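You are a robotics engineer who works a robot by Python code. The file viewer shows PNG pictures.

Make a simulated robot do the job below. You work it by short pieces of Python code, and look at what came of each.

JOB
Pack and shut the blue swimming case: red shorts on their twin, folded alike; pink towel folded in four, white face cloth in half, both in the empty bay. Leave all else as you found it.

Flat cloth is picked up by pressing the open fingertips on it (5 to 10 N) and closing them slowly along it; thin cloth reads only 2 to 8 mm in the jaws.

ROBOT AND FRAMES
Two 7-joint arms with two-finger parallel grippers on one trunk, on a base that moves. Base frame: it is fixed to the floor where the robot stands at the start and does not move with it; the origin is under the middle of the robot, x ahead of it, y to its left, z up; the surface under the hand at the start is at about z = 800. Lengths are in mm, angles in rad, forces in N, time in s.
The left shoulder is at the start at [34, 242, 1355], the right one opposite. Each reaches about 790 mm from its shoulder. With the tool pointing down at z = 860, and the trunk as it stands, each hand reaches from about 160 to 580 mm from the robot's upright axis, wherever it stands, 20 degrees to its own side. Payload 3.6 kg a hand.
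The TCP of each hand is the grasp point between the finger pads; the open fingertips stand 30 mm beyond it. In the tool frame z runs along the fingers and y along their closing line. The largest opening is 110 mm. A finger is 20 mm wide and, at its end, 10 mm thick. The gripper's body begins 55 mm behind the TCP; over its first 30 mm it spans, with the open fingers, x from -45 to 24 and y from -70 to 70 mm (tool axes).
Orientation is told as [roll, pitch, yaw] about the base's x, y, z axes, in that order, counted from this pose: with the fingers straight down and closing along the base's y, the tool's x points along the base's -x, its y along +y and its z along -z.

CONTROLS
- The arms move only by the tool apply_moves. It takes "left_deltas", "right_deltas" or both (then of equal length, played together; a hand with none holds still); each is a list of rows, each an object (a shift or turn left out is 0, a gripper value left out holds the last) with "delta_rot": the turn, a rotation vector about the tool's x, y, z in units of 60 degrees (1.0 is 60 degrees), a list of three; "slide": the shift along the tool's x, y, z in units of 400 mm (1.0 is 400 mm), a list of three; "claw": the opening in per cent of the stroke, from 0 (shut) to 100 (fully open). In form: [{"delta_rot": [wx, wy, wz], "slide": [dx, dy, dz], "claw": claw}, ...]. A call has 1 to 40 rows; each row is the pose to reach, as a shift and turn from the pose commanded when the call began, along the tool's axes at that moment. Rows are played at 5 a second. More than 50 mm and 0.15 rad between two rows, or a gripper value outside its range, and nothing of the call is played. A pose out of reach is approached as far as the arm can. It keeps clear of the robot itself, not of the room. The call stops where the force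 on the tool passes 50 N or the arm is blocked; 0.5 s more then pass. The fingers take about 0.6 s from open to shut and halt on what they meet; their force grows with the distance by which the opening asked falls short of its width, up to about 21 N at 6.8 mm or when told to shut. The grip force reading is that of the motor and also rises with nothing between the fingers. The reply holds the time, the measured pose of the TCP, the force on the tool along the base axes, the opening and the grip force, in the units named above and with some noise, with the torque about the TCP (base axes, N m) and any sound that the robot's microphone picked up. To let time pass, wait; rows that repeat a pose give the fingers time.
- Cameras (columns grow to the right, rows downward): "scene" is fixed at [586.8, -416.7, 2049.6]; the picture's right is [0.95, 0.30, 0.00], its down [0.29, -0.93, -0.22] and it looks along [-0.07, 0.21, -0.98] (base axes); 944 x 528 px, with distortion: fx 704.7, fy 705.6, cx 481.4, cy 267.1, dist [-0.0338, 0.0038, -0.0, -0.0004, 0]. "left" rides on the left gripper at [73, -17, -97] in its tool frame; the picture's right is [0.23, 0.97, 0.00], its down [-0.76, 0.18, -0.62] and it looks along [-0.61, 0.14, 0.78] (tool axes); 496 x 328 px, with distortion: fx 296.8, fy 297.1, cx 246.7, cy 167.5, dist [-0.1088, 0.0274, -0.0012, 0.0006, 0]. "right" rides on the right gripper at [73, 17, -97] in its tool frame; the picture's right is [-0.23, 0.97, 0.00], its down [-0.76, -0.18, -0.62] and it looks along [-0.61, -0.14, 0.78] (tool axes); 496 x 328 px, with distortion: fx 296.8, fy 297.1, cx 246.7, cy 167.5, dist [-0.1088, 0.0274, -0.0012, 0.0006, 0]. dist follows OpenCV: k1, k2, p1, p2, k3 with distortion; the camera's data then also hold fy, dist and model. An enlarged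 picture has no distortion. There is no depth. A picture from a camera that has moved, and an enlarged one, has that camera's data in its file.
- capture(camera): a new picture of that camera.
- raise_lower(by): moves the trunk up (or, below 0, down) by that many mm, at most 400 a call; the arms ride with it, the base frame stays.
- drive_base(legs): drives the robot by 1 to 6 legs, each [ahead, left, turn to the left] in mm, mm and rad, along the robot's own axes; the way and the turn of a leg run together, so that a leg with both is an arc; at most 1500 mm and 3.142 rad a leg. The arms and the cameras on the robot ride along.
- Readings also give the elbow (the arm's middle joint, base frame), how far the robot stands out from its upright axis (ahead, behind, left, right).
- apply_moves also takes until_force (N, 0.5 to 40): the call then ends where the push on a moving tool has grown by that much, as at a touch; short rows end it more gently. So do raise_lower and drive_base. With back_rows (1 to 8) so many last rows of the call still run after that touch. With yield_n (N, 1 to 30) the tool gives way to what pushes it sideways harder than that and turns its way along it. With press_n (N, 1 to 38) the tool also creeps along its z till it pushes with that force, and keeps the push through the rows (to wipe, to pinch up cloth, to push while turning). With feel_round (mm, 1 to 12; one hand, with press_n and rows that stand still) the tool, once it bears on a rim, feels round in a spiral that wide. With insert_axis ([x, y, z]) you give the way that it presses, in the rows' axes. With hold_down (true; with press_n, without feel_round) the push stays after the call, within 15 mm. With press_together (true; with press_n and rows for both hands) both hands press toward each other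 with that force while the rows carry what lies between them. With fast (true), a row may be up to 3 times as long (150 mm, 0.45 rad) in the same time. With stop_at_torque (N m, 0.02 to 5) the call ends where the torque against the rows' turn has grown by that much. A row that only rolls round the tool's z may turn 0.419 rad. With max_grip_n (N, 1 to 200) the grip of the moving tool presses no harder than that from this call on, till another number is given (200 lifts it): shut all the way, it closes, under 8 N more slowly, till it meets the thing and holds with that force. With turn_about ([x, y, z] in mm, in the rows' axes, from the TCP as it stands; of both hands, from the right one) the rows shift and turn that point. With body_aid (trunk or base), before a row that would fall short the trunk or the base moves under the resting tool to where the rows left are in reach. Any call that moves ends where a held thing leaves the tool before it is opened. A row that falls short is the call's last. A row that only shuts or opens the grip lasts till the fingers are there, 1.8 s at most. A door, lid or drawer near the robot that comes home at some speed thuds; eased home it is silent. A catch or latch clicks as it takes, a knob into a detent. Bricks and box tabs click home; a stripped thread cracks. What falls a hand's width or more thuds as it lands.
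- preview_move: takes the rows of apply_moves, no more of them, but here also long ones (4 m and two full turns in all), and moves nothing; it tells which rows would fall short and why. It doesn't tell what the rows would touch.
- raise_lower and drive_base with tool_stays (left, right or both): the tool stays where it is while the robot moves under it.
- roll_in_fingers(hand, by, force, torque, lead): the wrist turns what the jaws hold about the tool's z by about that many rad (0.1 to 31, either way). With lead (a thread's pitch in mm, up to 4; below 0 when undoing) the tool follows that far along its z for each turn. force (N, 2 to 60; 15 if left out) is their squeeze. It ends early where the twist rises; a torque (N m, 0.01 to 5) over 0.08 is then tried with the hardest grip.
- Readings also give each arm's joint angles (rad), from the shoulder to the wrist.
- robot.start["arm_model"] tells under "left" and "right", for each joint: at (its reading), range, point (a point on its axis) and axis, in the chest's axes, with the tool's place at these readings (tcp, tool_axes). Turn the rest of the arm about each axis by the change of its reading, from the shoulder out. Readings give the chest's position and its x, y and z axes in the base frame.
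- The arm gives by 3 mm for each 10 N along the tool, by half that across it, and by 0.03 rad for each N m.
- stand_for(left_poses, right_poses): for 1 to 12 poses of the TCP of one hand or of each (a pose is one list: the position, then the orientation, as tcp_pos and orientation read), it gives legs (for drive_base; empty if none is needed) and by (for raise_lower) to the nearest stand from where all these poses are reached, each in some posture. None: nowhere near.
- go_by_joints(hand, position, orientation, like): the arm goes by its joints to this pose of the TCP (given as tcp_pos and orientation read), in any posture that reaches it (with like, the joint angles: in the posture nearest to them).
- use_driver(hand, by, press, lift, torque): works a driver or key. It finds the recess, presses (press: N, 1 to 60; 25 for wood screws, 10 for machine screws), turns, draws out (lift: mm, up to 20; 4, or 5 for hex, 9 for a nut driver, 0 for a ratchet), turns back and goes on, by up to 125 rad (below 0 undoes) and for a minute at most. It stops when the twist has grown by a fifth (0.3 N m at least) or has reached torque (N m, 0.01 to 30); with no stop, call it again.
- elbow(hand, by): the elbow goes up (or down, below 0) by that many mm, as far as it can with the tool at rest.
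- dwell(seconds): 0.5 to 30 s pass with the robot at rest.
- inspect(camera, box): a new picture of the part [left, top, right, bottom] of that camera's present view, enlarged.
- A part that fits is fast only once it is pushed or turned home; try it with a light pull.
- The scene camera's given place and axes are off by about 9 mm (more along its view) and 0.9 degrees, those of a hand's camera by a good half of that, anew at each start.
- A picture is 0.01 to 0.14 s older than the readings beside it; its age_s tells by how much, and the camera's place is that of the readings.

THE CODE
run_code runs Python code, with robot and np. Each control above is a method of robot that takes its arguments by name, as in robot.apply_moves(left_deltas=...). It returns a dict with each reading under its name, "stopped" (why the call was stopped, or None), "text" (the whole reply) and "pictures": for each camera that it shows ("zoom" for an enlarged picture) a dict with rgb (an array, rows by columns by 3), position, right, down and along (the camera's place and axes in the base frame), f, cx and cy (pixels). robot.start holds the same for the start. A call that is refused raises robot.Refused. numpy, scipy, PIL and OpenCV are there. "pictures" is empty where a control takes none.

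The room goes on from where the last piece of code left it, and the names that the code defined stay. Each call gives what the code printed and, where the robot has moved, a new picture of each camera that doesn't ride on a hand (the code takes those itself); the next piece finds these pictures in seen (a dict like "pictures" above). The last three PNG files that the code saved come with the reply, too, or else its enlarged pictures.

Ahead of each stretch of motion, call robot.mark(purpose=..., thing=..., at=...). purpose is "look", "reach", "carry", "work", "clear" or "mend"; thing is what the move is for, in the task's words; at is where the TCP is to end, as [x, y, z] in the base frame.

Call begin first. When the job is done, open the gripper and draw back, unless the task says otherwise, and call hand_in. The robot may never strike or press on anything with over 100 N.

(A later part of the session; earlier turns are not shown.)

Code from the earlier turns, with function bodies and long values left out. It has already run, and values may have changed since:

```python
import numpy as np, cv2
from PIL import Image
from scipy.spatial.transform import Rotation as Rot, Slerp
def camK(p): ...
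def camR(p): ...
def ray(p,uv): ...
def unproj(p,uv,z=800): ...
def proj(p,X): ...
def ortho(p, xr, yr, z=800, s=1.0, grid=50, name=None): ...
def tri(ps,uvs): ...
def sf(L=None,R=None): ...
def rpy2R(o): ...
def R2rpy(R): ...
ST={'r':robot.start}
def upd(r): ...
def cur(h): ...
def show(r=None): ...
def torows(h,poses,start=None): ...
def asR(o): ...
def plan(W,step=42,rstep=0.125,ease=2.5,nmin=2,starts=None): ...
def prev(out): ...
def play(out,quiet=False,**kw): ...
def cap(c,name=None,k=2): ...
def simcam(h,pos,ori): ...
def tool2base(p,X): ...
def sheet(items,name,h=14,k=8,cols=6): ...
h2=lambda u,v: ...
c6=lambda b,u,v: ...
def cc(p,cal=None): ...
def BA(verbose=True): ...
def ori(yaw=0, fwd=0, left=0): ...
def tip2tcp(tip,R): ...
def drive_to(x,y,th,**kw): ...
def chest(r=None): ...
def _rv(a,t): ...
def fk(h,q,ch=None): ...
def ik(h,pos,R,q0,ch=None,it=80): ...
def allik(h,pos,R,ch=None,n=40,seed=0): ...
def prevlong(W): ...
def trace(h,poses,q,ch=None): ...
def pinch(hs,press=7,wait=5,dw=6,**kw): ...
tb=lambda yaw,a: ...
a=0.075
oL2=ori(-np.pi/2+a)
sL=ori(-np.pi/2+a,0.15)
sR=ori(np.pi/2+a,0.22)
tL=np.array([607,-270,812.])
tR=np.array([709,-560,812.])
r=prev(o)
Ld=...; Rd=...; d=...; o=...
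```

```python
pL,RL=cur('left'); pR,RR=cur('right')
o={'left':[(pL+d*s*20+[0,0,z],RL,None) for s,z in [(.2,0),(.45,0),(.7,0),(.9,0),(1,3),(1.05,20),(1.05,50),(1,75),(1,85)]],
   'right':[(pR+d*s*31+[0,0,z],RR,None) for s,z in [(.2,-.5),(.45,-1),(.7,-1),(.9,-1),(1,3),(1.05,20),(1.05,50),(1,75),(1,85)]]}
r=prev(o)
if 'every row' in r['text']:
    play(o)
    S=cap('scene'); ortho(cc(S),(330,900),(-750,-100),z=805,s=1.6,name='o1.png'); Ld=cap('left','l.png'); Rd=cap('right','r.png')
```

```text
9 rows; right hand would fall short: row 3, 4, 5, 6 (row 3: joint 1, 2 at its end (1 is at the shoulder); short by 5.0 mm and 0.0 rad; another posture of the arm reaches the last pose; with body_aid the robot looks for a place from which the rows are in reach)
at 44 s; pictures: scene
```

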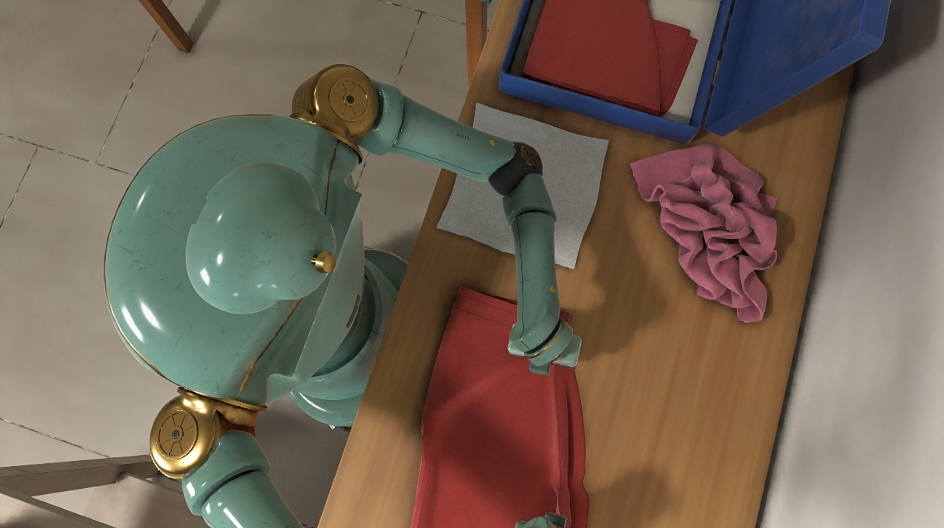

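```python
ce=np.array([0,10,30.]); c0=pR+RR@ce
def rr(s,z):
    R=Rot.from_rotvec([0,-0.16*min(s,1),0]).as_matrix()@RR
    return (c0+d*s*31+[0,0,z]-R@ce,R,None)
o['right']=[rr(s,z) for s,z in [(.2,-.5),(.45,-1),(.7,-1),(.9,-1),(1,3),(1.05,20),(1.05,50),(1,75),(1,85)]]
r=prev(o)
if 'every row' in r['text']:
    play(o)
    S=cap('scene'); ortho(cc(S),(330,900),(-750,-100),z=805,s=1.6,name='o1.png'); Ld=cap('left','l.png'); Rd=cap('right','r.png')
```

```text
9 rows; every row is in reach
t 46.7 stopped: None base [140.6, -302.1, -0.007] chest [222.6, -302.1, 1125.3]
  left [668.3, -264.4, 920.0] [0.15, -0.009, -1.496] F [0.1, -0.2, -0.1] open 0.0 grip 16.2 elbow [534.9, -10.0, 1019.0] q [1.401, 0.255, -1.134, 1.672, 1.972, -2.396, 0.646]
  right [774.0, -554.3, 924.0] [-0.377, 0.033, 1.639] F [-0.1, 0.0, -0.1] open 0.0 grip 14.4 elbow [487.9, -708.1, 1217.9] q [-0.918, 2.529, 0.817, 1.58, 1.897, -1.0, -0.464]
  > left joints allow a turn about the tool's z of: [3.84, -2.618]
  > right joints allow a turn about the tool's z of: [3.491, -2.618]
at 47 s; pictures: scene, o1.png, l.png, r.png
```

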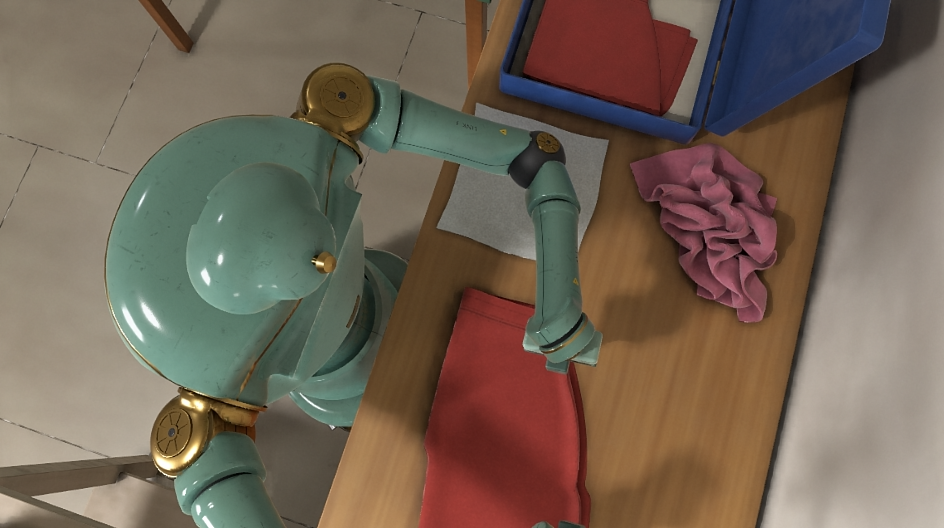

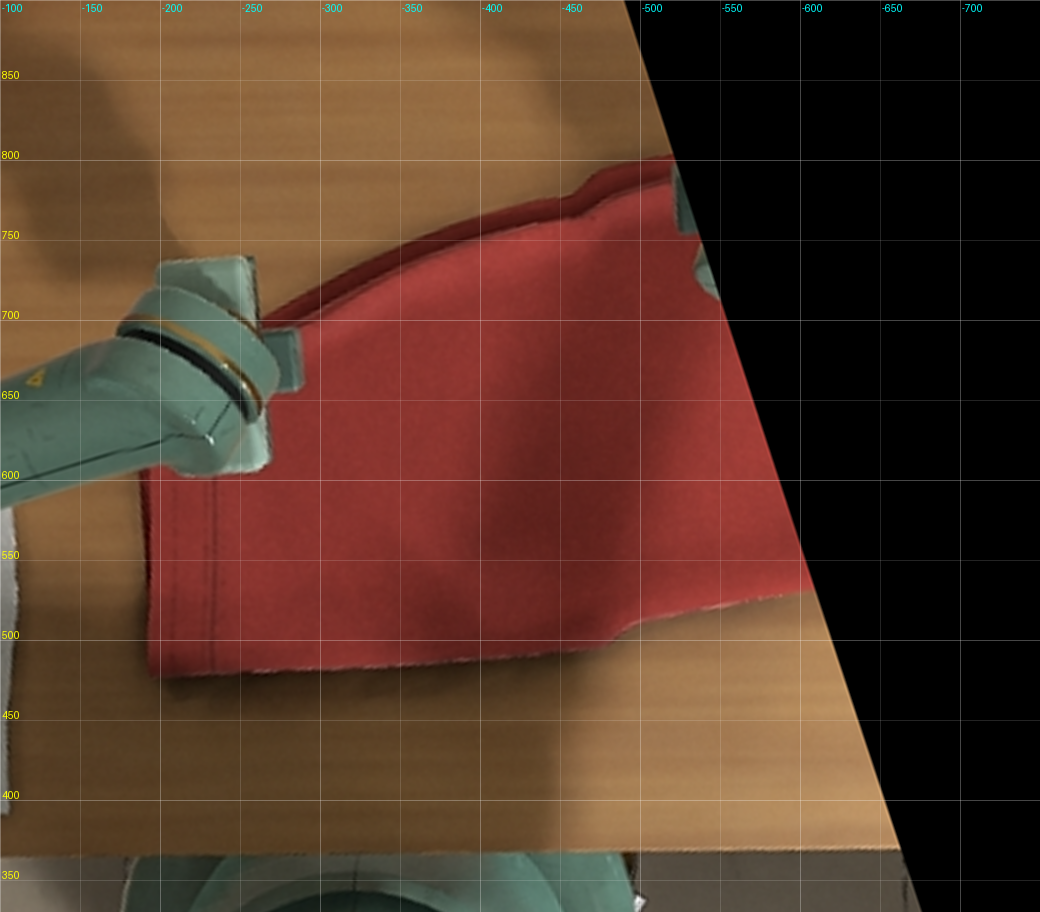

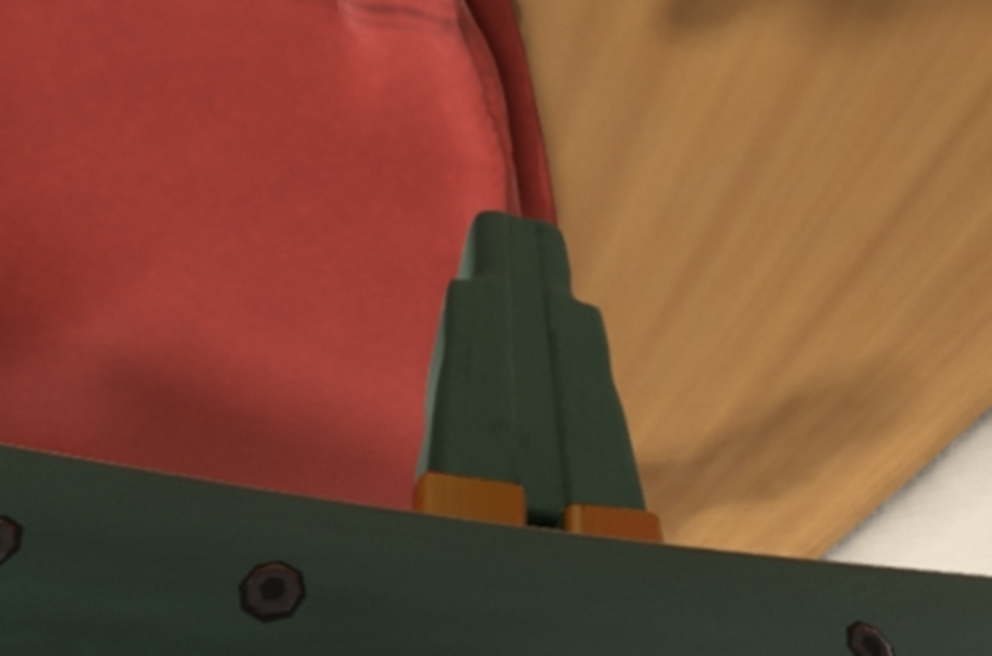

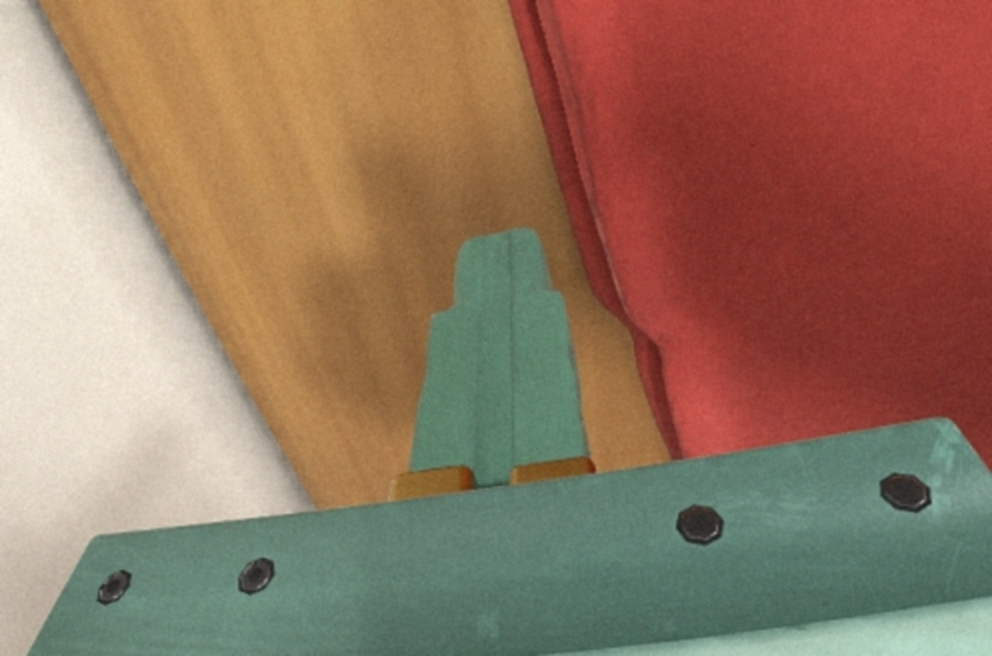

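```python
def chest_at(bx,by,th,dz):
    # chest pose model from the trunk readings so far
    off=np.interp(dz,[-400,-230,0,300],[120,75,13,-30]); pit=np.interp(dz,[-400,-230,0,300],[0.33,0.208,0.039,-0.08])
    Rz=Rot.from_rotvec([0,0,th]).as_matrix()
    return np.array([bx,by,1355+dz])+Rz@[off,0,0], Rz@Rot.from_rotvec([0,pit,0]).as_matrix()
q0=np.array(ST['r']['right_joint angles'])
for tg,Rt,qs in [([650,-400,960],ori(2.4,0.1),[1.3,0.4,-0.9,1.7,2.0,-2.3,-1.5]),([700,-520,960],ori(2.0,0.3),[1.3,0.4,-0.9,1.7,2.0,-2.3,-1.0])]:
    q1,e,el=ik('right',tg,Rt,qs); print(q1.round(2).tolist(),e,el)
    for s in np.linspace(0,1,9):
        p,R,pts,_=fk('right',q0+(q1-q0)*s); print('  ',round(s,2),p,R[:,2].round(2).tolist(),'elbow',pts[3])
print('case stand')
for (bx,by,th) in [(170,90,0.785),(180,110,0.7)]:
  for h,x,yaw,qs in [('right',612,np.pi,[1.3,0.4,-0.9,1.7,2.0,-2.3,-1.2]),('left',478,0,[1.0,0.6,-0.9,1.9,2.0,-2.3,1.2])]:
    q=qs
    for y,z,tl,dz in [(450,1350,0.5,100),(420,1280,0.4,100),(330,1150,0.2,100),(245,1070,0,100),(330,1030,0,100),(330,1030,0,-150),(420,930,0,-150),(445,865,0,-150)]:
        q,e,el=ik(h,[x,y,z],ori(yaw,0,tl),q,chest_at(bx,by,th,dz)); print(h,y,z,dz,q.round(2).tolist(),el,'%.3f'%e)
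```

```text
[1.61, 0.47, -1.27, 1.81, 2.18, -2.25, -0.32] 0.00015031153715829476 [ 527.3 -661.4 1080.2]
   0.0 [ 773.4 -553.8  924.3] [0.37, -0.01, -0.93] elbow [ 488.6 -707.9 1218.1]
   0.12 [ 741.1 -734.7  988.5] [0.36, -0.23, -0.9] elbow [ 409.4 -773.9 1250. ]
   0.25 [ 662.8 -848.6  995.5] [0.27, -0.27, -0.93] elbow [ 329.3 -823.  1232.4]
   0.38 [ 597.8 -878.8  946.7] [0.18, -0.14, -0.97] elbow [ 276.5 -850.7 1173.6]
   0.5 [ 580.6 -831.   882.6] [0.12, 0.08, -0.99] elbow [ 269.4 -854.9 1096.2]
   0.62 [ 604.1 -729.1  847.4] [0.05, 0.27, -0.96] elbow [ 310.6 -835.1 1029.8]
   0.75 [ 637.1 -605.5  858.7] [-0.03, 0.33, -0.94] elbow [ 385.  -793.4  999.6]
   0.88 [ 653.8 -489.5  903.9] [-0.04, 0.23, -0.97] elbow [ 466.5 -733.8 1018. ]
   1.0 [ 650. -400.  960.] [0.1, 0.0, -1.0] elbow [ 527.3 -661.4 1080.2]
[1.37, 0.71, -0.96, 1.86, 1.9, -2.25, -0.27] 0.0003474583378954054 [ 476.1 -731.5 1036.9]
   0.0 [ 773.4 -553.8  924.3] [0.37, -0.01, -0.93] elbow [ 488.6 -707.9 1218.1]
   0.12 [ 749.7 -717.   989.5] [0.38, -0.23, -0.89] elbow [ 418.5 -766.7 1250.4]
   0.25 [ 684.2 -831.9 1012.3] [0.31, -0.33, -0.89] elbow [ 345.  -812.8 1243.1]
   0.38 [ 619.5 -885.3  986.4] [0.23, -0.29, -0.93] elbow [ 289.  -843.3 1200.1]
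   0.5 [ 588.  -876.9  934.1] [0.17, -0.17, -0.97] elbow [ 266.1 -855.9 1135.4]
   0.62 [ 597.8 -818.1  889. ] [0.15, -0.03, -0.99] elbow [ 283.  -849.9 1069.3]
   0.75 [ 634.3 -726.9  876.2] [0.14, 0.07, -0.99] elbow [ 334.3 -825.8 1022.5]
   0.88 [ 674.6 -622.5  902.8] [0.18, 0.08, -0.98] elbow [ 405.4 -785.4 1010. ]
   1.0 [ 700. -520.  960.] [0.3, -0.0, -0.96] elbow [ 476.1 -731.5 1036.9]
case stand
right 450 1350 100 [1.24, 0.23, -0.79, 1.36, 1.67, -2.01, -0.86] [ 601.   106.6 1375.2] 0.000
right 420 1280 100 [1.11, 0.3, -0.83, 1.45, 1.65, -2.01, -0.85] [ 603.3   81.  1338.7] 0.000
right 330 1150 100 [0.85, 0.47, -0.89, 1.6, 1.58, -2.0, -0.87] [ 600.4    8.9 1278.2] 0.000
right 245 1070 100 [0.69, 0.59, -0.95, 1.65, 1.55, -2.02, -0.88] [ 594.9  -43.9 1256.8] 0.000
right 330 1030 100 [0.78, 0.29, -0.96, 1.19, 1.36, -1.87, -1.09] [ 560.4   46.7 1249.8] 0.000
right 330 1030 -150 [1.36, 0.52, -1.04, 1.79, 2.37, -2.58, -0.18] [ 677.4   67.7 1116.4] 0.000
right 420 930 -150 [1.07, 0.11, -0.75, 1.34, 1.74, -2.58, -0.55] [ 586.5  146.  1030.2] 0.000
right 445 865 -150 [0.99, -0.04, -0.65, 1.09, 1.29, -2.27, -0.93] [ 547.6  165.9 1013.1] 0.000
left 450 1350 100 [1.6, 0.11, -1.41, 1.51, 2.26, -2.66, 1.6] [ 229.1  499.2 1469.7] 0.000
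left 420 1280 100 [1.4, 0.09, -1.37, 1.54, 2.11, -2.6, 1.6] [ 232.2  491.6 1407.9] 0.000
left 330 1150 100 [0.98, -0.05, -1.27, 1.49, 1.7, -2.44, 1.48] [ 227.4  429.4 1289.2] 0.000
left 245 1070 100 [0.73, -0.17, -1.23, 1.34, 1.39, -2.16, 1.24] [ 215.7  365.1 1235.4] 0.000
left 330 1030 100 [0.74, -0.05, -1.16, 1.22, 1.29, -1.96, 0.93] [ 196.5  396.4 1233.7] 0.000
left 330 1030 -150 [1.39, 0.02, -1.19, 1.76, 2.38, -2.63, 1.92] [ 277.5  508.  1110.7] 0.000
left 420 930 -150 [0.99, 0.09, -0.93, 1.66, 2.03, -2.81, 1.58] [ 220.6  488.1 1006.3] 0.000
left 445 865 -150 [0.69, -0.1, -0.58, 1.54, 1.46, -2.79, 1.1] [211.2 405.3 949.8] 0.000
right 450 1350 100 [1.25, 0.17, -0.83, 1.38, 1.68, -2.0, -0.86] [ 600.9  106.2 1376. ] 0.000
right 420 1280 100 [1.12, 0.24, -0.88, 1.46, 1.66, -2.01, -0.85] [ 602.5   80.8 1339.2] 0.000
right 330 1150 100 [0.87, 0.42, -0.94, 1.61, 1.58, -2.0, -0.88] [ 597.4    9.1 1277.8] 0.000
right 245 1070 100 [0.72, 0.54, -1.01, 1.65, 1.55, -2.03, -0.89] [ 590.3  -43.6 1255.6] 0.000
right 330 1030 100 [0.79, 0.24, -1.01, 1.2, 1.36, -1.87, -1.09] [ 558.1   47.1 1249. ] 0.000
right 330 1030 -150 [1.38, 0.45, -1.08, 1.79, 2.36, -2.57, -0.19] [ 677.5   67.3 1117.6] 0.000
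right 420 930 -150 [1.07, 0.05, -0.81, 1.34, 1.75, -2.57, -0.55] [ 587.4  145.8 1030.6] 0.000
right 445 865 -150 [0.99, -0.09, -0.71, 1.1, 1.29, -2.28, -0.93] [ 547.6  166.  1012.4] 0.000
left 450 1350 100 [1.66, 0.21, -1.49, 1.67, 2.39, -2.65, 1.76] [ 250.2  535.  1486.4] 0.000
left 420 1280 100 [1.45, 0.19, -1.43, 1.69, 2.23, -2.6, 1.78] [ 256.2  528.9 1420.7] 0.000
left 330 1150 100 [0.98, 0.04, -1.31, 1.62, 1.8, -2.49, 1.67] [ 250.7  465.1 1288.3] 0.000
left 245 1070 100 [0.67, -0.11, -1.21, 1.47, 1.41, -2.24, 1.39] [ 230.1  389.5 1221.8] 0.000
left 330 1030 100 [0.67, 0.03, -1.14, 1.38, 1.3, -2.04, 1.08] [ 204.6  425.3 1217.8] 0.000
left 330 1030 -150 [1.39, 0.1, -1.2, 1.89, 2.42, -2.62, 2.07] [ 307.3  536.8 1110.7] 0.000
left 420 930 -150 [0.98, 0.21, -0.97, 1.82, 2.12, -2.8, 1.74] [ 235.6  528.9 1005.1] 0.000
left 445 865 -150 [0.67, 0.07, -0.68, 1.72, 1.72, -2.86, 1.39] [211.4 458.5 943. ] 0.000
at 47 s; pictures: none, as the robot has not moved
```

```python
endR=([635,-260,900],ori(np.pi))
Lw=[([560,-200,940],ori(-0.8)),([505,-150,930],ori(0)),([505,-150,930],ori(0)),([505,-150,930],ori(0))]
for via in [[560,-640,950],[500,-680,950],[480,-680,900],[480,-650,880],[450,-650,900],[520,-720,900],[560,-720,880]]:
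    print(via,end=' ')
    prevlong({'left':Lw,'right':[([650,-600,950],ori(1.7,0.2)),(via,ori(1.9)),([560,-480,900],ori(2.4)),endR]})
```

```text
[560, -640, 950] right hand would fall short: row 4 (row 4: joint 1, 2 at its end (1 is at the shoulder); short by 171.0 mm and 0.559 rad; the last pose is in reach with the trunk moved by -200.0 mm; with body_aid the robot looks for a place from which the rows are in reach)
[500, -680, 950] right hand would fall short: row 4 (row 4: joint 1, 2 at its end (1 is at the shoulder); short by 171.0 mm and 0.559 rad; the last pose is in reach with the trunk moved by -200.0 mm; with body_aid the robot looks for a place from which the rows are in reach)
[480, -680, 900] right hand would fall short: row 4 (row 4: joint 1, 2 at its end (1 is at the shoulder); short by 171.0 mm and 0.559 rad; the last pose is in reach with the trunk moved by -200.0 mm; with body_aid the robot looks for a place from which the rows are in reach)
[480, -650, 880] right hand would fall short: row 4 (row 4: joint 1, 2 at its end (1 is at the shoulder); short by 171.0 mm and 0.559 rad; the last pose is in reach with the trunk moved by -200.0 mm; with body_aid the robot looks for a place from which the rows are in reach)
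[450, -650, 900] right hand would fall short: row 2 (row 2: joint 4 at its end (1 is at the shoulder); short by 7.0 mm and 0.0 rad; the last pose is in reach with the trunk moved by -200.0 mm; with body_aid the robot looks for a place from which the rows are in reach)
[520, -720, 900] right hand would fall short: row 4 (row 4: joint 1, 2 at its end (1 is at the shoulder); short by 171.0 mm and 0.559 rad; the last pose is in reach with the trunk moved by -200.0 mm; with body_aid the robot looks for a place from which the rows are in reach)
[560, -720, 880] right hand would fall short: row 4 (row 4: joint 1, 2 at its end (1 is at the shoulder); short by 171.0 mm and 0.559 rad; the last pose is in reach with the trunk moved by -200.0 mm; with body_aid the robot looks for a place from which the rows are in reach)
at 47 s; pictures: scene
```

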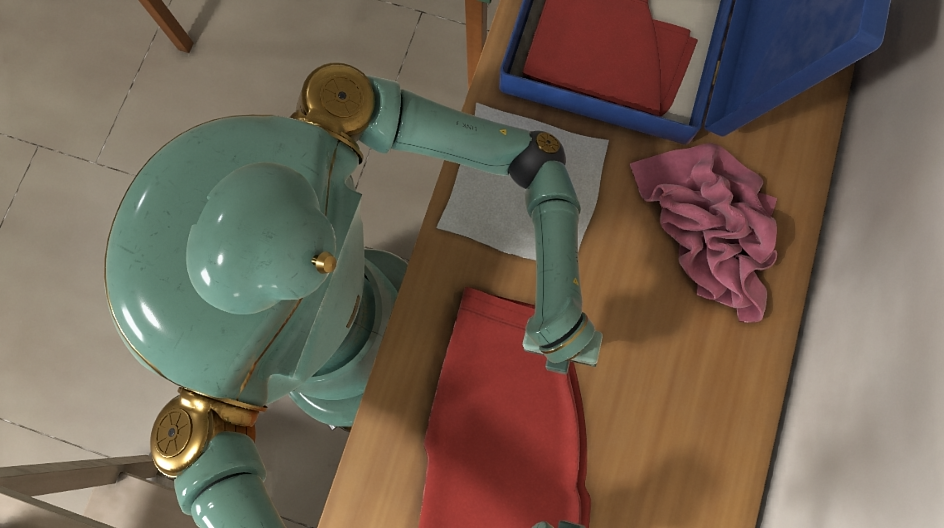

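```python
ay=0.065
oLw=ori(ay,0.06,-0.09); oRw=ori(np.pi+ay,-0.06,-0.09)
o=plan({'left':[([570,-215,930],ori(-0.75,0.1),30),(tip2tcp([503,-205,855],oLw),oLw,64)],'right':[([650,-610,965],ori(1.75,0.15),30),([525,-640,985],ori(1.9,0.0),64)]}); r=prev(o)
if 'every row' in r['text']:
    robot.mark(purpose='reach',thing='red shorts',at=[503,-205,835])
    play(o)
    q0=np.array(ST['r']['right_joint angles'])
    for tg,Rt,qs in [([540,-560,960],ori(2.2,0.0),[1.3,0.9,-1.1,2.2,2.3,-2.2,0]),([600,-430,940],ori(2.6,0.0),[1.3,0.4,-0.9,1.7,2.0,-2.3,-1.0])]:
        q1,e,el=ik('right',tg,Rt,qs); print(q1.round(2).tolist(),e,el)
        for s in np.linspace(0,1,9):
            p,R,pts,_=fk('right',q0+(q1-q0)*s); print('  ',round(s,2),p,R[:,2].round(2).tolist(),'elbow',pts[3])
    Le=cap('left','l.png'); Re=cap('right','r.png')
```

```text
15 rows; every row is in reach
t 50.5 stopped: None base [140.6, -302.1, -0.007] chest [222.4, -302.0, 1124.7]
  left [501.0, -203.3, 885.0] [-0.094, -0.052, 0.07] F [0.2, 0.0, 0.1] open 65.1 grip 0.1 elbow [501.2, 101.9, 1046.2] q [1.485, 0.646, -1.461, 2.372, 1.93, -1.965, 2.414]
  right [524.8, -640.5, 983.5] [-0.005, -0.005, 1.899] F [-0.1, -0.3, 0.1] open 65.1 grip 0.1 elbow [312.2, -836.1, 1208.2] q [-0.284, 1.887, 0.567, 2.278, 2.337, -1.709, -0.536]
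  > left joints allow a turn about the tool's z of: [5.76, -0.698]
  > right joints allow a turn about the tool's z of: [4.189, -2.618]
[1.42, 1.06, -1.04, 2.29, 2.44, -2.33, -0.16] 6.665683803291389e-07 [ 406.2 -804.8 1072.9]
   0.0 [ 524.2 -640.3  984.1] [0.0, 0.0, -1.0] elbow [ 312.  -836.1 1207.7]
   0.12 [ 512.4 -664.9  981. ] [-0.0, 0.02, -1.0] elbow [ 284.4 -847.  1186.4]
   0.25 [ 503.1 -674.9  972.3] [-0.01, 0.06, -1.0] elbow [ 268.5 -853.7 1157.5]
   0.38 [ 499.1 -671.3  961.4] [-0.02, 0.11, -0.99] elbow [ 265.8 -856.1 1125.8]
   0.5 [ 501.  -656.8  951.6] [-0.03, 0.15, -0.99] elbow [ 276.7 -854.  1095.8]
   0.62 [ 507.8 -634.7  945.8] [-0.05, 0.16, -0.99] elbow [ 299.6 -847.5 1072.4]
   0.75 [ 517.6 -608.7  945.3] [-0.05, 0.15, -0.99] elbow [ 331.6 -837.  1059.3]
   0.88 [ 528.6 -582.7  950.2] [-0.04, 0.09, -0.99] elbow [ 368.7 -822.6 1059.1]
   1.0 [ 540. -560.  960.] [-0.0, -0.0, -1.0] elbow [ 406.2 -804.8 1072.9]
[1.5, 0.58, -1.2, 1.98, 2.31, -2.36, -0.39] 0.00010483286862712666 [ 506.6 -693.1 1053.3]
   0.0 [ 524.2 -640.3  984.1] [0.0, 0.0, -1.0] elbow [ 312.  -836.1 1207.7]
   0.12 [ 518.5 -673.1  973.2] [0.01, 0.07, -1.0] elbow [ 278.9 -851.  1168.5]
   0.25 [ 516.4 -681.2  952.3] [0.0, 0.16, -0.99] elbow [ 266.  -856.1 1119.5]
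   0.38 [ 523.1 -665.2  929.2] [-0.02, 0.25, -0.97] elbow [ 275.6 -850.9 1069.5]
   0.5 [ 538.2 -629.1  911.8] [-0.05, 0.32, -0.95] elbow [ 306.2 -835.6 1027.8]
   0.62 [ 557.1 -579.7  905.2] [-0.09, 0.34, -0.94] elbow [ 352.7 -810.9 1002.1]
   0.75 [ 574.8 -525.   909.6] [-0.12, 0.29, -0.95] elbow [ 407.4 -777.9  997.4]
   0.88 [ 588.8 -473.   922.3] [-0.09, 0.17, -0.98] elbow [ 461.6 -738.1 1015.2]
   1.0 [ 600. -430.  940.] [-0.0, -0.0, -1.0] elbow [ 506.6 -693.1 1053.3]
at 51 s; pictures: scene, l.png, r.png
```

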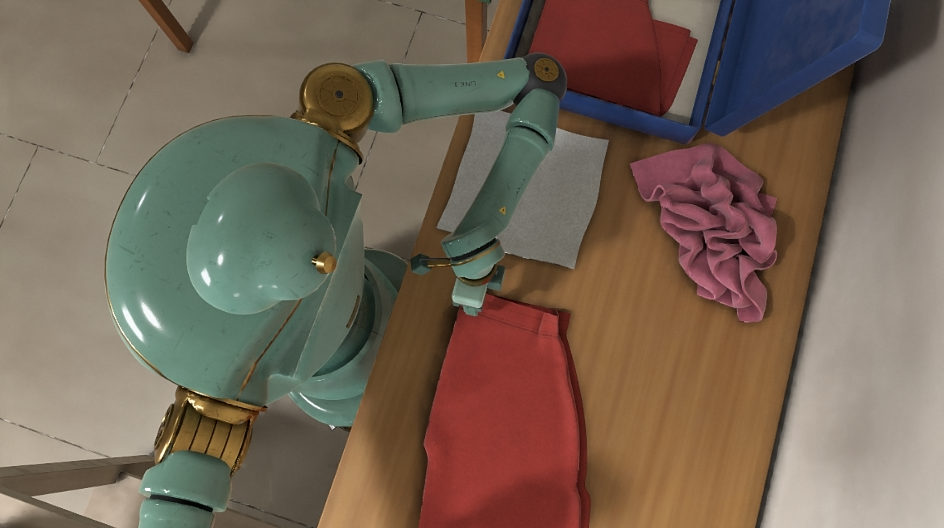

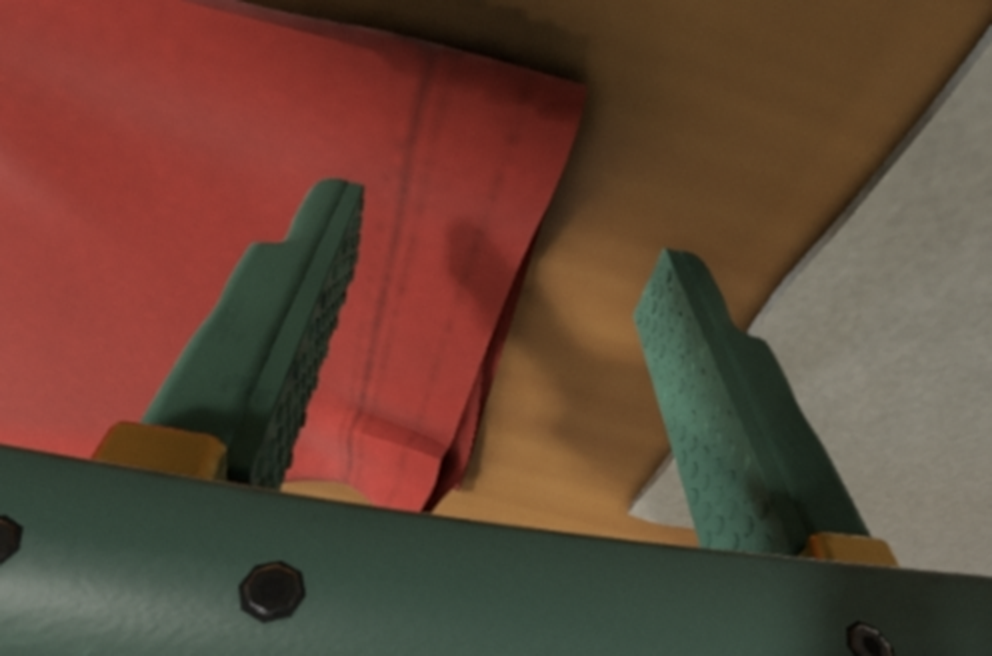

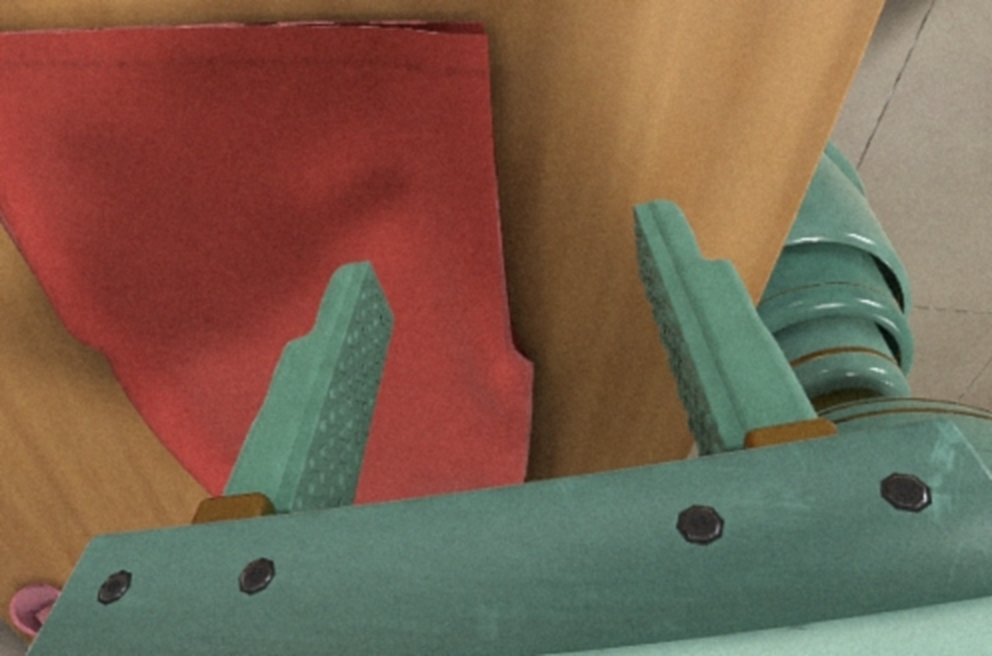

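```python
tg=[600,-430,950]; q1,e,el=ik('right',tg,ori(2.6),[1.5,0.58,-1.2,1.98,2.31,-2.36,-0.39])
robot.mark(purpose='reach',thing='red shorts',at=[640,-200,835])
r=upd(robot.go_by_joints(hand='right',position=tg,orientation=[0,0,2.6],like=q1.tolist())); show(r)
r=robot.inspect(camera='scene',box=[440,270,590,360]); Zw=dict(r['pictures']['zoom']); Zw['cam']='scene'; Image.fromarray(Zw['rgb']).save('z1.png')
Rf=cap('right','r.png')
for z in [803,815,825]: print(z,unproj(cc(Le),[h2(585,83),h2(530,255),h2(490,390),h2(465,480)],z=z).tolist())
S=cap('scene'); ortho(cc(S),(430,730),(-330,-80),z=803,s=3.5,grid=10*2,name='o1.png')
```

```text
t 54.1 stopped: None base [140.6, -302.1, -0.007] chest [222.3, -302.1, 1125.1]
  left [500.7, -203.0, 884.7] [-0.094, -0.052, 0.07] F [0.0, -0.2, 0.1] open 65.1 grip 0.0 elbow [499.9, 101.9, 1046.0] q [1.482, 0.646, -1.461, 2.374, 1.927, -1.965, 2.412]
  right [600.1, -429.7, 950.3] [0.002, 0.002, 2.599] F [0.0, -0.4, 0.1] open 65.1 grip 0.0 elbow [509.1, -694.9, 1070.9] q [1.566, 0.586, -1.251, 1.981, 2.325, -2.304, -0.41]
803 [[477.19246991361985, -197.51177825260459, 803.0], [533.6784094524645, -193.82903607022627, 803.0], [598.3031592459187, -188.36849119499476, 803.0], [660.2437476598293, -182.35137023454388, 803.0]]
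815 [[473.8995146411185, -199.04089022156143, 815.0], [526.2363744727746, -195.62865767362422, 815.0], [586.1142219372736, -190.5692079402454, 815.0], [643.5050685829209, -184.99406448209908, 815.0]]
825 [[471.1553852473674, -200.31515019569215, 825.0], [520.0346786563663, -197.12834234312248, 825.0], [575.9567741800693, -192.4031385612876, 825.0], [629.5561693521638, -187.1963096883951, 825.0]]
at 54 s; pictures: scene, z1.png, r.png, o1.png
```

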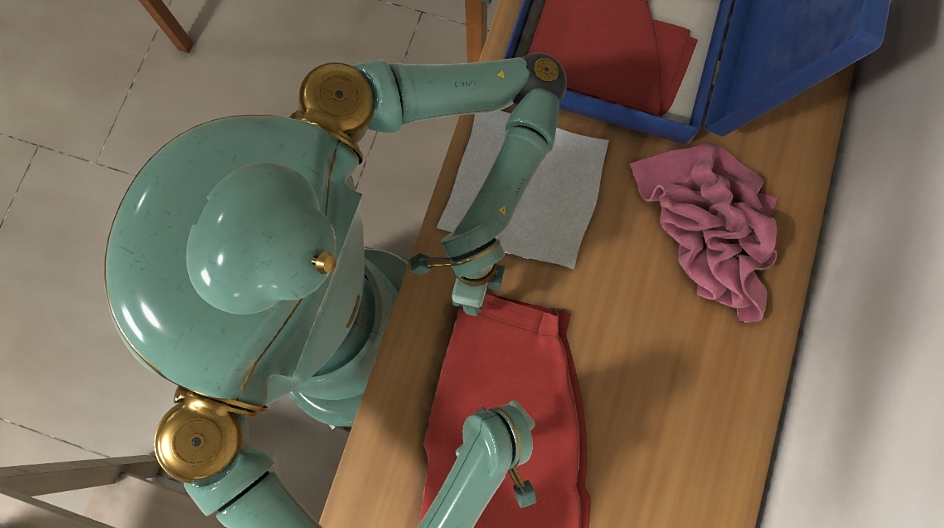

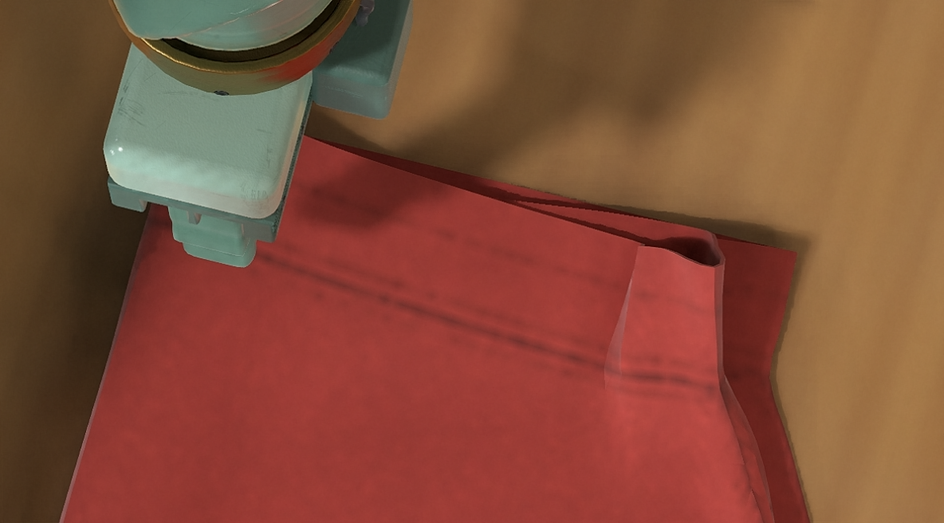

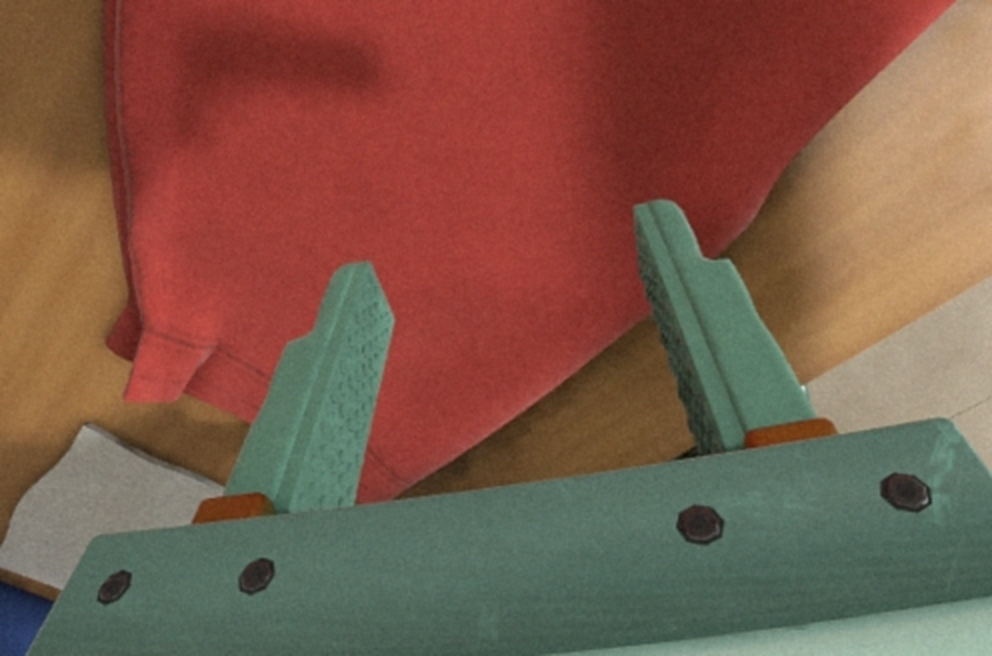

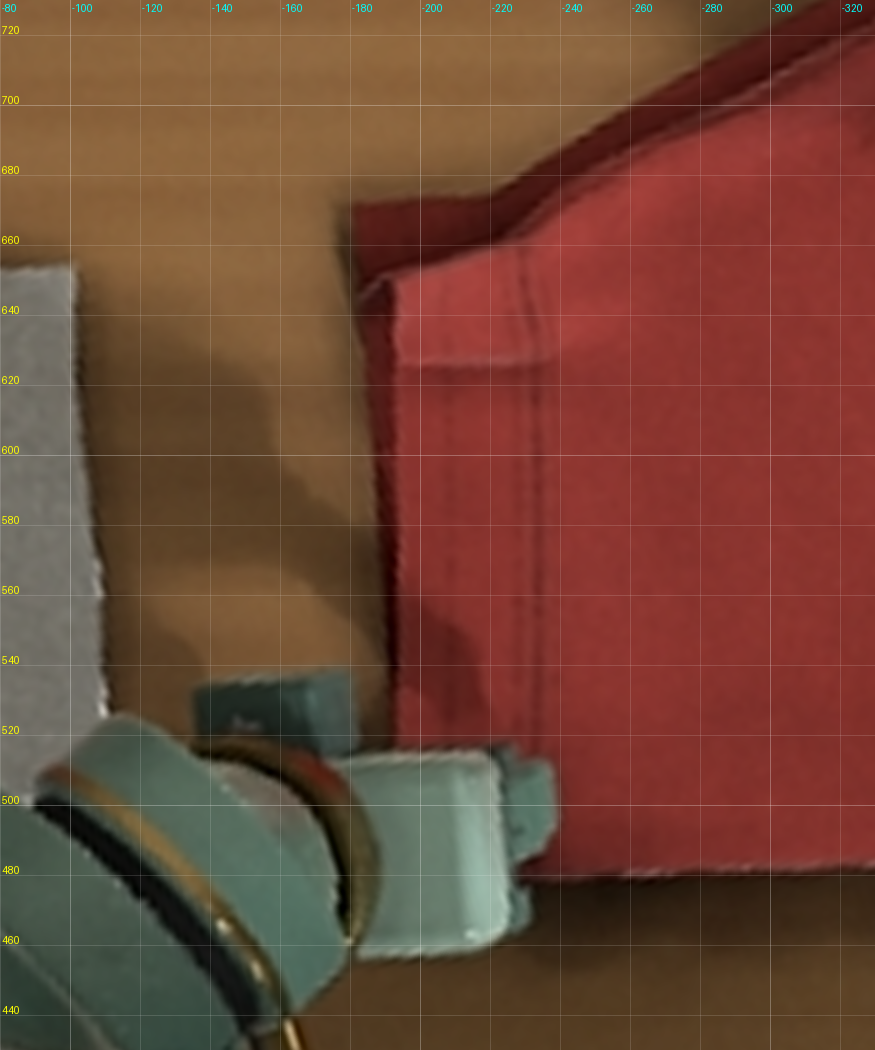

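```python
ay=0.075
def wori(h,th,pit=0.1):
    Rz=Rot.from_rotvec([0,0,ay]).as_matrix()
    return Rz@(ori(0,pit,-th) if h=='left' else ori(np.pi,-pit,-th))
tipL=np.array([503,-218,806.]); tipR=np.array([613,-209,806.])
for pit in [0.06,0.1,0.14,0.2]:
    A=wori('left',0.05,pit); B=wori('right',0.05,pit)
    print(pit,end=' ')
    prevlong({'left':[(tip2tcp(tipL+[0,0,40],A),A),(tip2tcp(tipL+[0,0,30],A),A),(tip2tcp(tipL,A),A)],'right':[(tip2tcp(tipR+[10,-80,80],B),ori(3.0)),(tip2tcp(tipR+[0,0,30],B),B),(tip2tcp(tipR,B),B)]})
```

```text
0.06 every row is in reach
0.1 every row is in reach
0.14 every row is in reach
0.2 every row is in reach
at 54 s; pictures: scene
```

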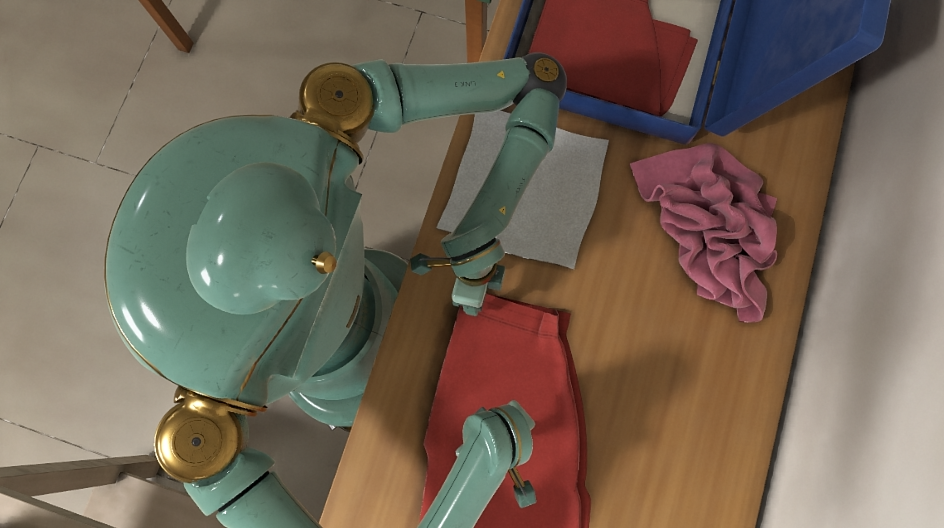

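```python
A=wori('left',0.05,0.07); B=wori('right',0.05,0.07)
o=plan({'left':[(tip2tcp(tipL+[0,8,45],A),A,None),(tip2tcp(tipL+[0,2,35],A),A,None),(tip2tcp(tipL,A),A,None)],
        'right':[(tip2tcp(tipR+[6,-90,85],B),ori(2.95,-0.05),None),(tip2tcp(tipR+[0,-3,42],B),B,None),(tip2tcp(tipR,B),B,None)]},step=36); r=prev(o)
def mom(r=None):
    r=r or ST['r']; print('   moments',r['left_moment'],r['right_moment'])
if 'every row' in r['text']:
    play(o); mom()
    r=upd(robot.apply_moves(left_deltas=[{}]*6,right_deltas=[{}]*6,press_n=8)); show(r); mom()
    Lg=cap('left','l.png'); Rg=cap('right','r.png')
```

```text
10 rows; every row is in reach
t 56.6 stopped: None base [140.6, -302.1, -0.007] chest [221.9, -301.9, 1125.8]
  left [500.8, -216.8, 836.2] [-0.058, -0.072, 0.075] F [0.0, 0.0, 0.8] open 65.1 grip 0.1 elbow [500.0, 82.1, 1014.9] q [1.382, 0.572, -1.548, 2.299, 1.752, -1.962, 2.424]
  right [614.5, -207.0, 836.8] [0.047, -0.07, -3.066] F [0.4, -0.6, 0.8] open 65.1 grip 0.1 elbow [507.9, -458.0, 986.1] q [1.276, -0.197, -1.206, 1.197, 1.841, -2.337, -1.115]
  > left joints allow a turn about the tool's z of: [5.76, -0.524]
  > right joints allow a turn about the tool's z of: [4.712, -1.92]
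   moments [0.01, 0.0, 0.0] [0.02, 0.02, 0.01]
t 58.0 stopped: None base [140.6, -302.1, -0.007] chest [221.3, -302.1, 1125.9]
  left [501.1, -216.4, 832.6] [-0.065, -0.073, 0.075] F [0.5, -0.2, 8.3] open 65.1 grip 0.6 elbow [498.0, 84.0, 1010.8] q [1.365, 0.578, -1.545, 2.295, 1.728, -1.951, 2.409]
  right [614.1, -207.3, 835.0] [0.052, -0.065, -3.065] F [0.8, 0.6, 7.3] open 64.9 grip 0.1 elbow [507.0, -458.1, 985.1] q [1.274, -0.199, -1.21, 1.196, 1.831, -2.334, -1.119]
  > left joints allow a turn about the tool's z of: [5.76, -0.524]
  > right joints allow a turn about the tool's z of: [4.712, -1.92]
   moments [-0.29, 0.04, 0.02] [-0.2, -0.08, 0.04]
at 58 s; pictures: scene, l.png, r.png
```

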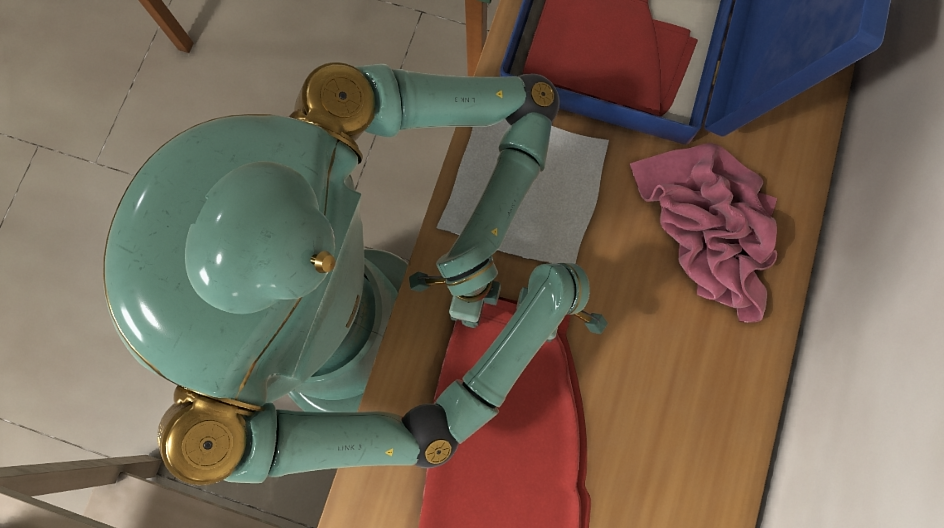

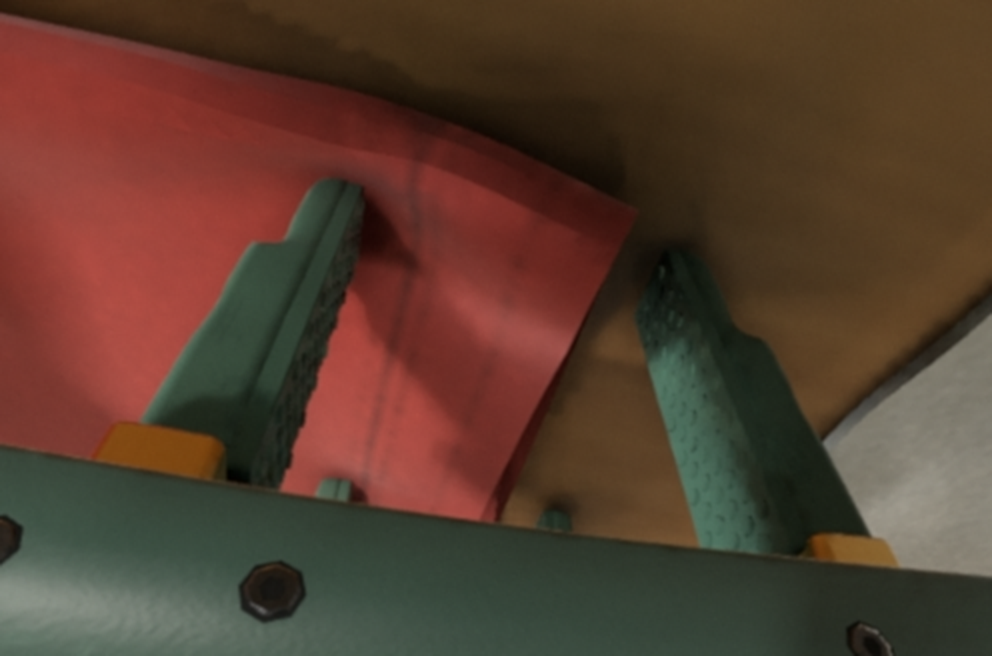

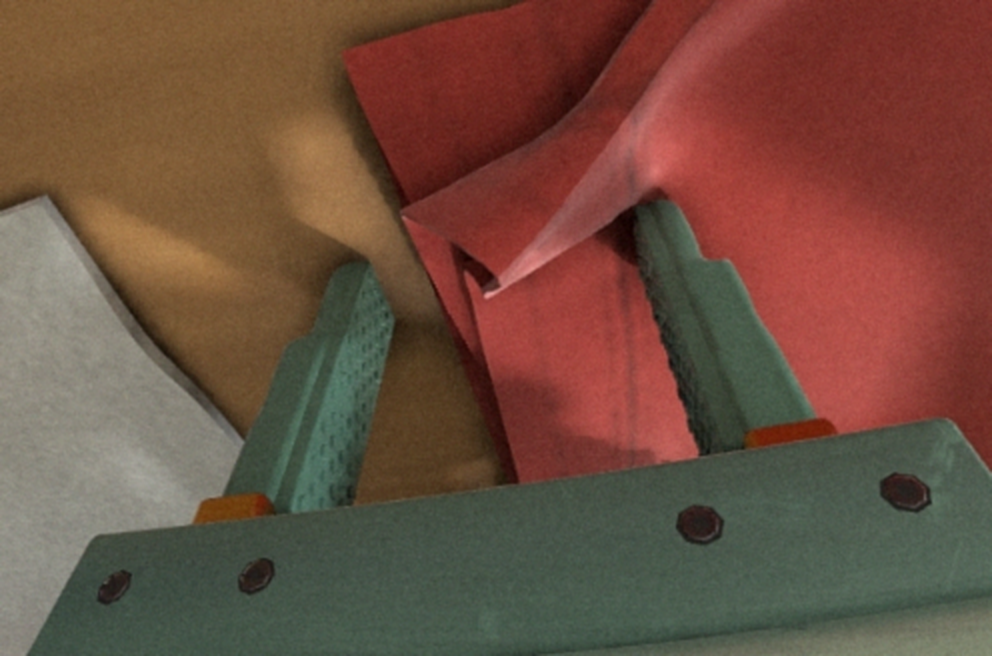

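```python
ex=np.array([np.cos(ay),np.sin(ay),0]); ey=np.array([-np.sin(ay),np.cos(ay),0])
def tilt_rows(dth,n=5):
    o={}
    for h in dth:
        p,R=cur(h); piv=p+30*R[:,2]-ey*32; o[h]=[]
        for s in [0.5]+[1]*(n-1):
            M=Rot.from_rotvec(-ex*dth[h]*s).as_matrix(); o[h].append((piv+M@(p-piv),M@R,None))
    return o
play(tilt_rows({'left':0.025,'right':0.025}),press_n=8); mom()
print(unproj(cc(Rg),[h2(490,295),h2(403,212)],z=830))
```

```text
t 59.5 stopped: None base [140.6, -302.1, -0.007] chest [221.5, -302.6, 1125.7]
  left [501.0, -216.1, 833.0] [-0.078, -0.073, 0.073] F [2.3, -1.1, 6.9] open 64.9 grip 0.1 elbow [496.1, 87.1, 1010.1] q [1.358, 0.59, -1.536, 2.302, 1.719, -1.937, 2.393]
  right [614.5, -206.4, 835.2] [0.07, -0.073, -3.063] F [-1.4, -2.3, 7.1] open 64.7 grip 0.1 elbow [508.0, -453.2, 989.0] q [1.285, -0.215, -1.218, 1.168, 1.848, -2.349, -1.115]
  > left joints allow a turn about the tool's z of: [5.585, -0.524]
  > right joints allow a turn about the tool's z of: [4.712, -1.92]
   moments [0.11, -0.02, -0.05] [0.15, 0.02, 0.05]
[[ 622.5 -203.3  830. ]
 [ 644.7 -190.4  830. ]]
at 59 s; pictures: scene
```

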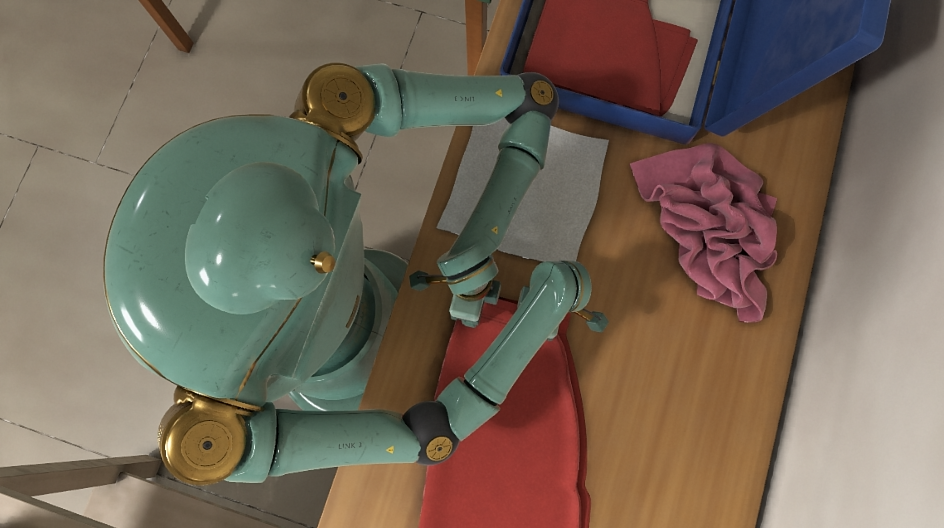

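```python
def edge_rows(h,out,t,ws,wmin=24,wend=9,hold=1):
    # out: unit vector from the inner finger toward the outer finger (base frame); inner pad tip stays put
    p,R=cur(h); w0=ST['r'][h+'_opening']; sg=np.sign(R[:,1]@out); ax=np.cross(out,[0,0,-1.])
    piv=p+R@[0,-sg*w0/2,30]; rows=[]
    for w in ws:
        dth=t/(max(w,wmin)+10)-t/(w0+10)
        M=Rot.from_rotvec(ax*dth).as_matrix(); Rn=M@R
        rows.append((piv-Rn@[0,-sg*max(w,wend)/2,30],Rn,w))
    return rows
ws=[58,52,46,40,34,28,22,16,10,0]
o={'left':edge_rows('left',ey,5.4,ws),'right':edge_rows('right',ey,5.0,ws)}
for h in o: print(h,o[h][-1][0],R2rpy(o[h][-1][1]).round(3).tolist())
r=prev(o)
if 'every row' in r['text']:
    play(o,press_n=8); mom()
    Lg=cap('left','l.png'); Rg=cap('right','r.png')
```

```text
left [ 502.7 -241.4  834.5] [-0.165, -0.073, 0.079]
right [ 616.6 -231.7  836.5] [0.15, -0.073, -3.069]
10 rows; every row is in reach
t 62.1 stopped: None base [140.6, -302.1, -0.007] chest [221.2, -301.7, 1125.8]
  left [502.9, -240.9, 833.5] [-0.166, -0.077, 0.087] F [2.4, 1.5, 6.1] open 13.0 grip 20.8 elbow [496.0, 77.0, 998.0] q [1.316, 0.555, -1.501, 2.283, 1.642, -1.871, 2.368]
  right [615.1, -229.9, 837.3] [0.152, -0.072, -3.072] F [-2.3, 2.4, 8.9] open 10.5 grip 18.9 elbow [515.0, -466.1, 996.0] q [1.325, -0.168, -1.281, 1.21, 1.953, -2.424, -1.028]
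  > left joints allow a turn about the tool's z of: [5.411, -0.524]
  > right joints allow a turn about the tool's z of: [4.712, -2.094]
   moments [0.02, -0.03, 0.02] [-0.07, 0.11, 0.02]
at 62 s; pictures: scene, l.png, r.png
```

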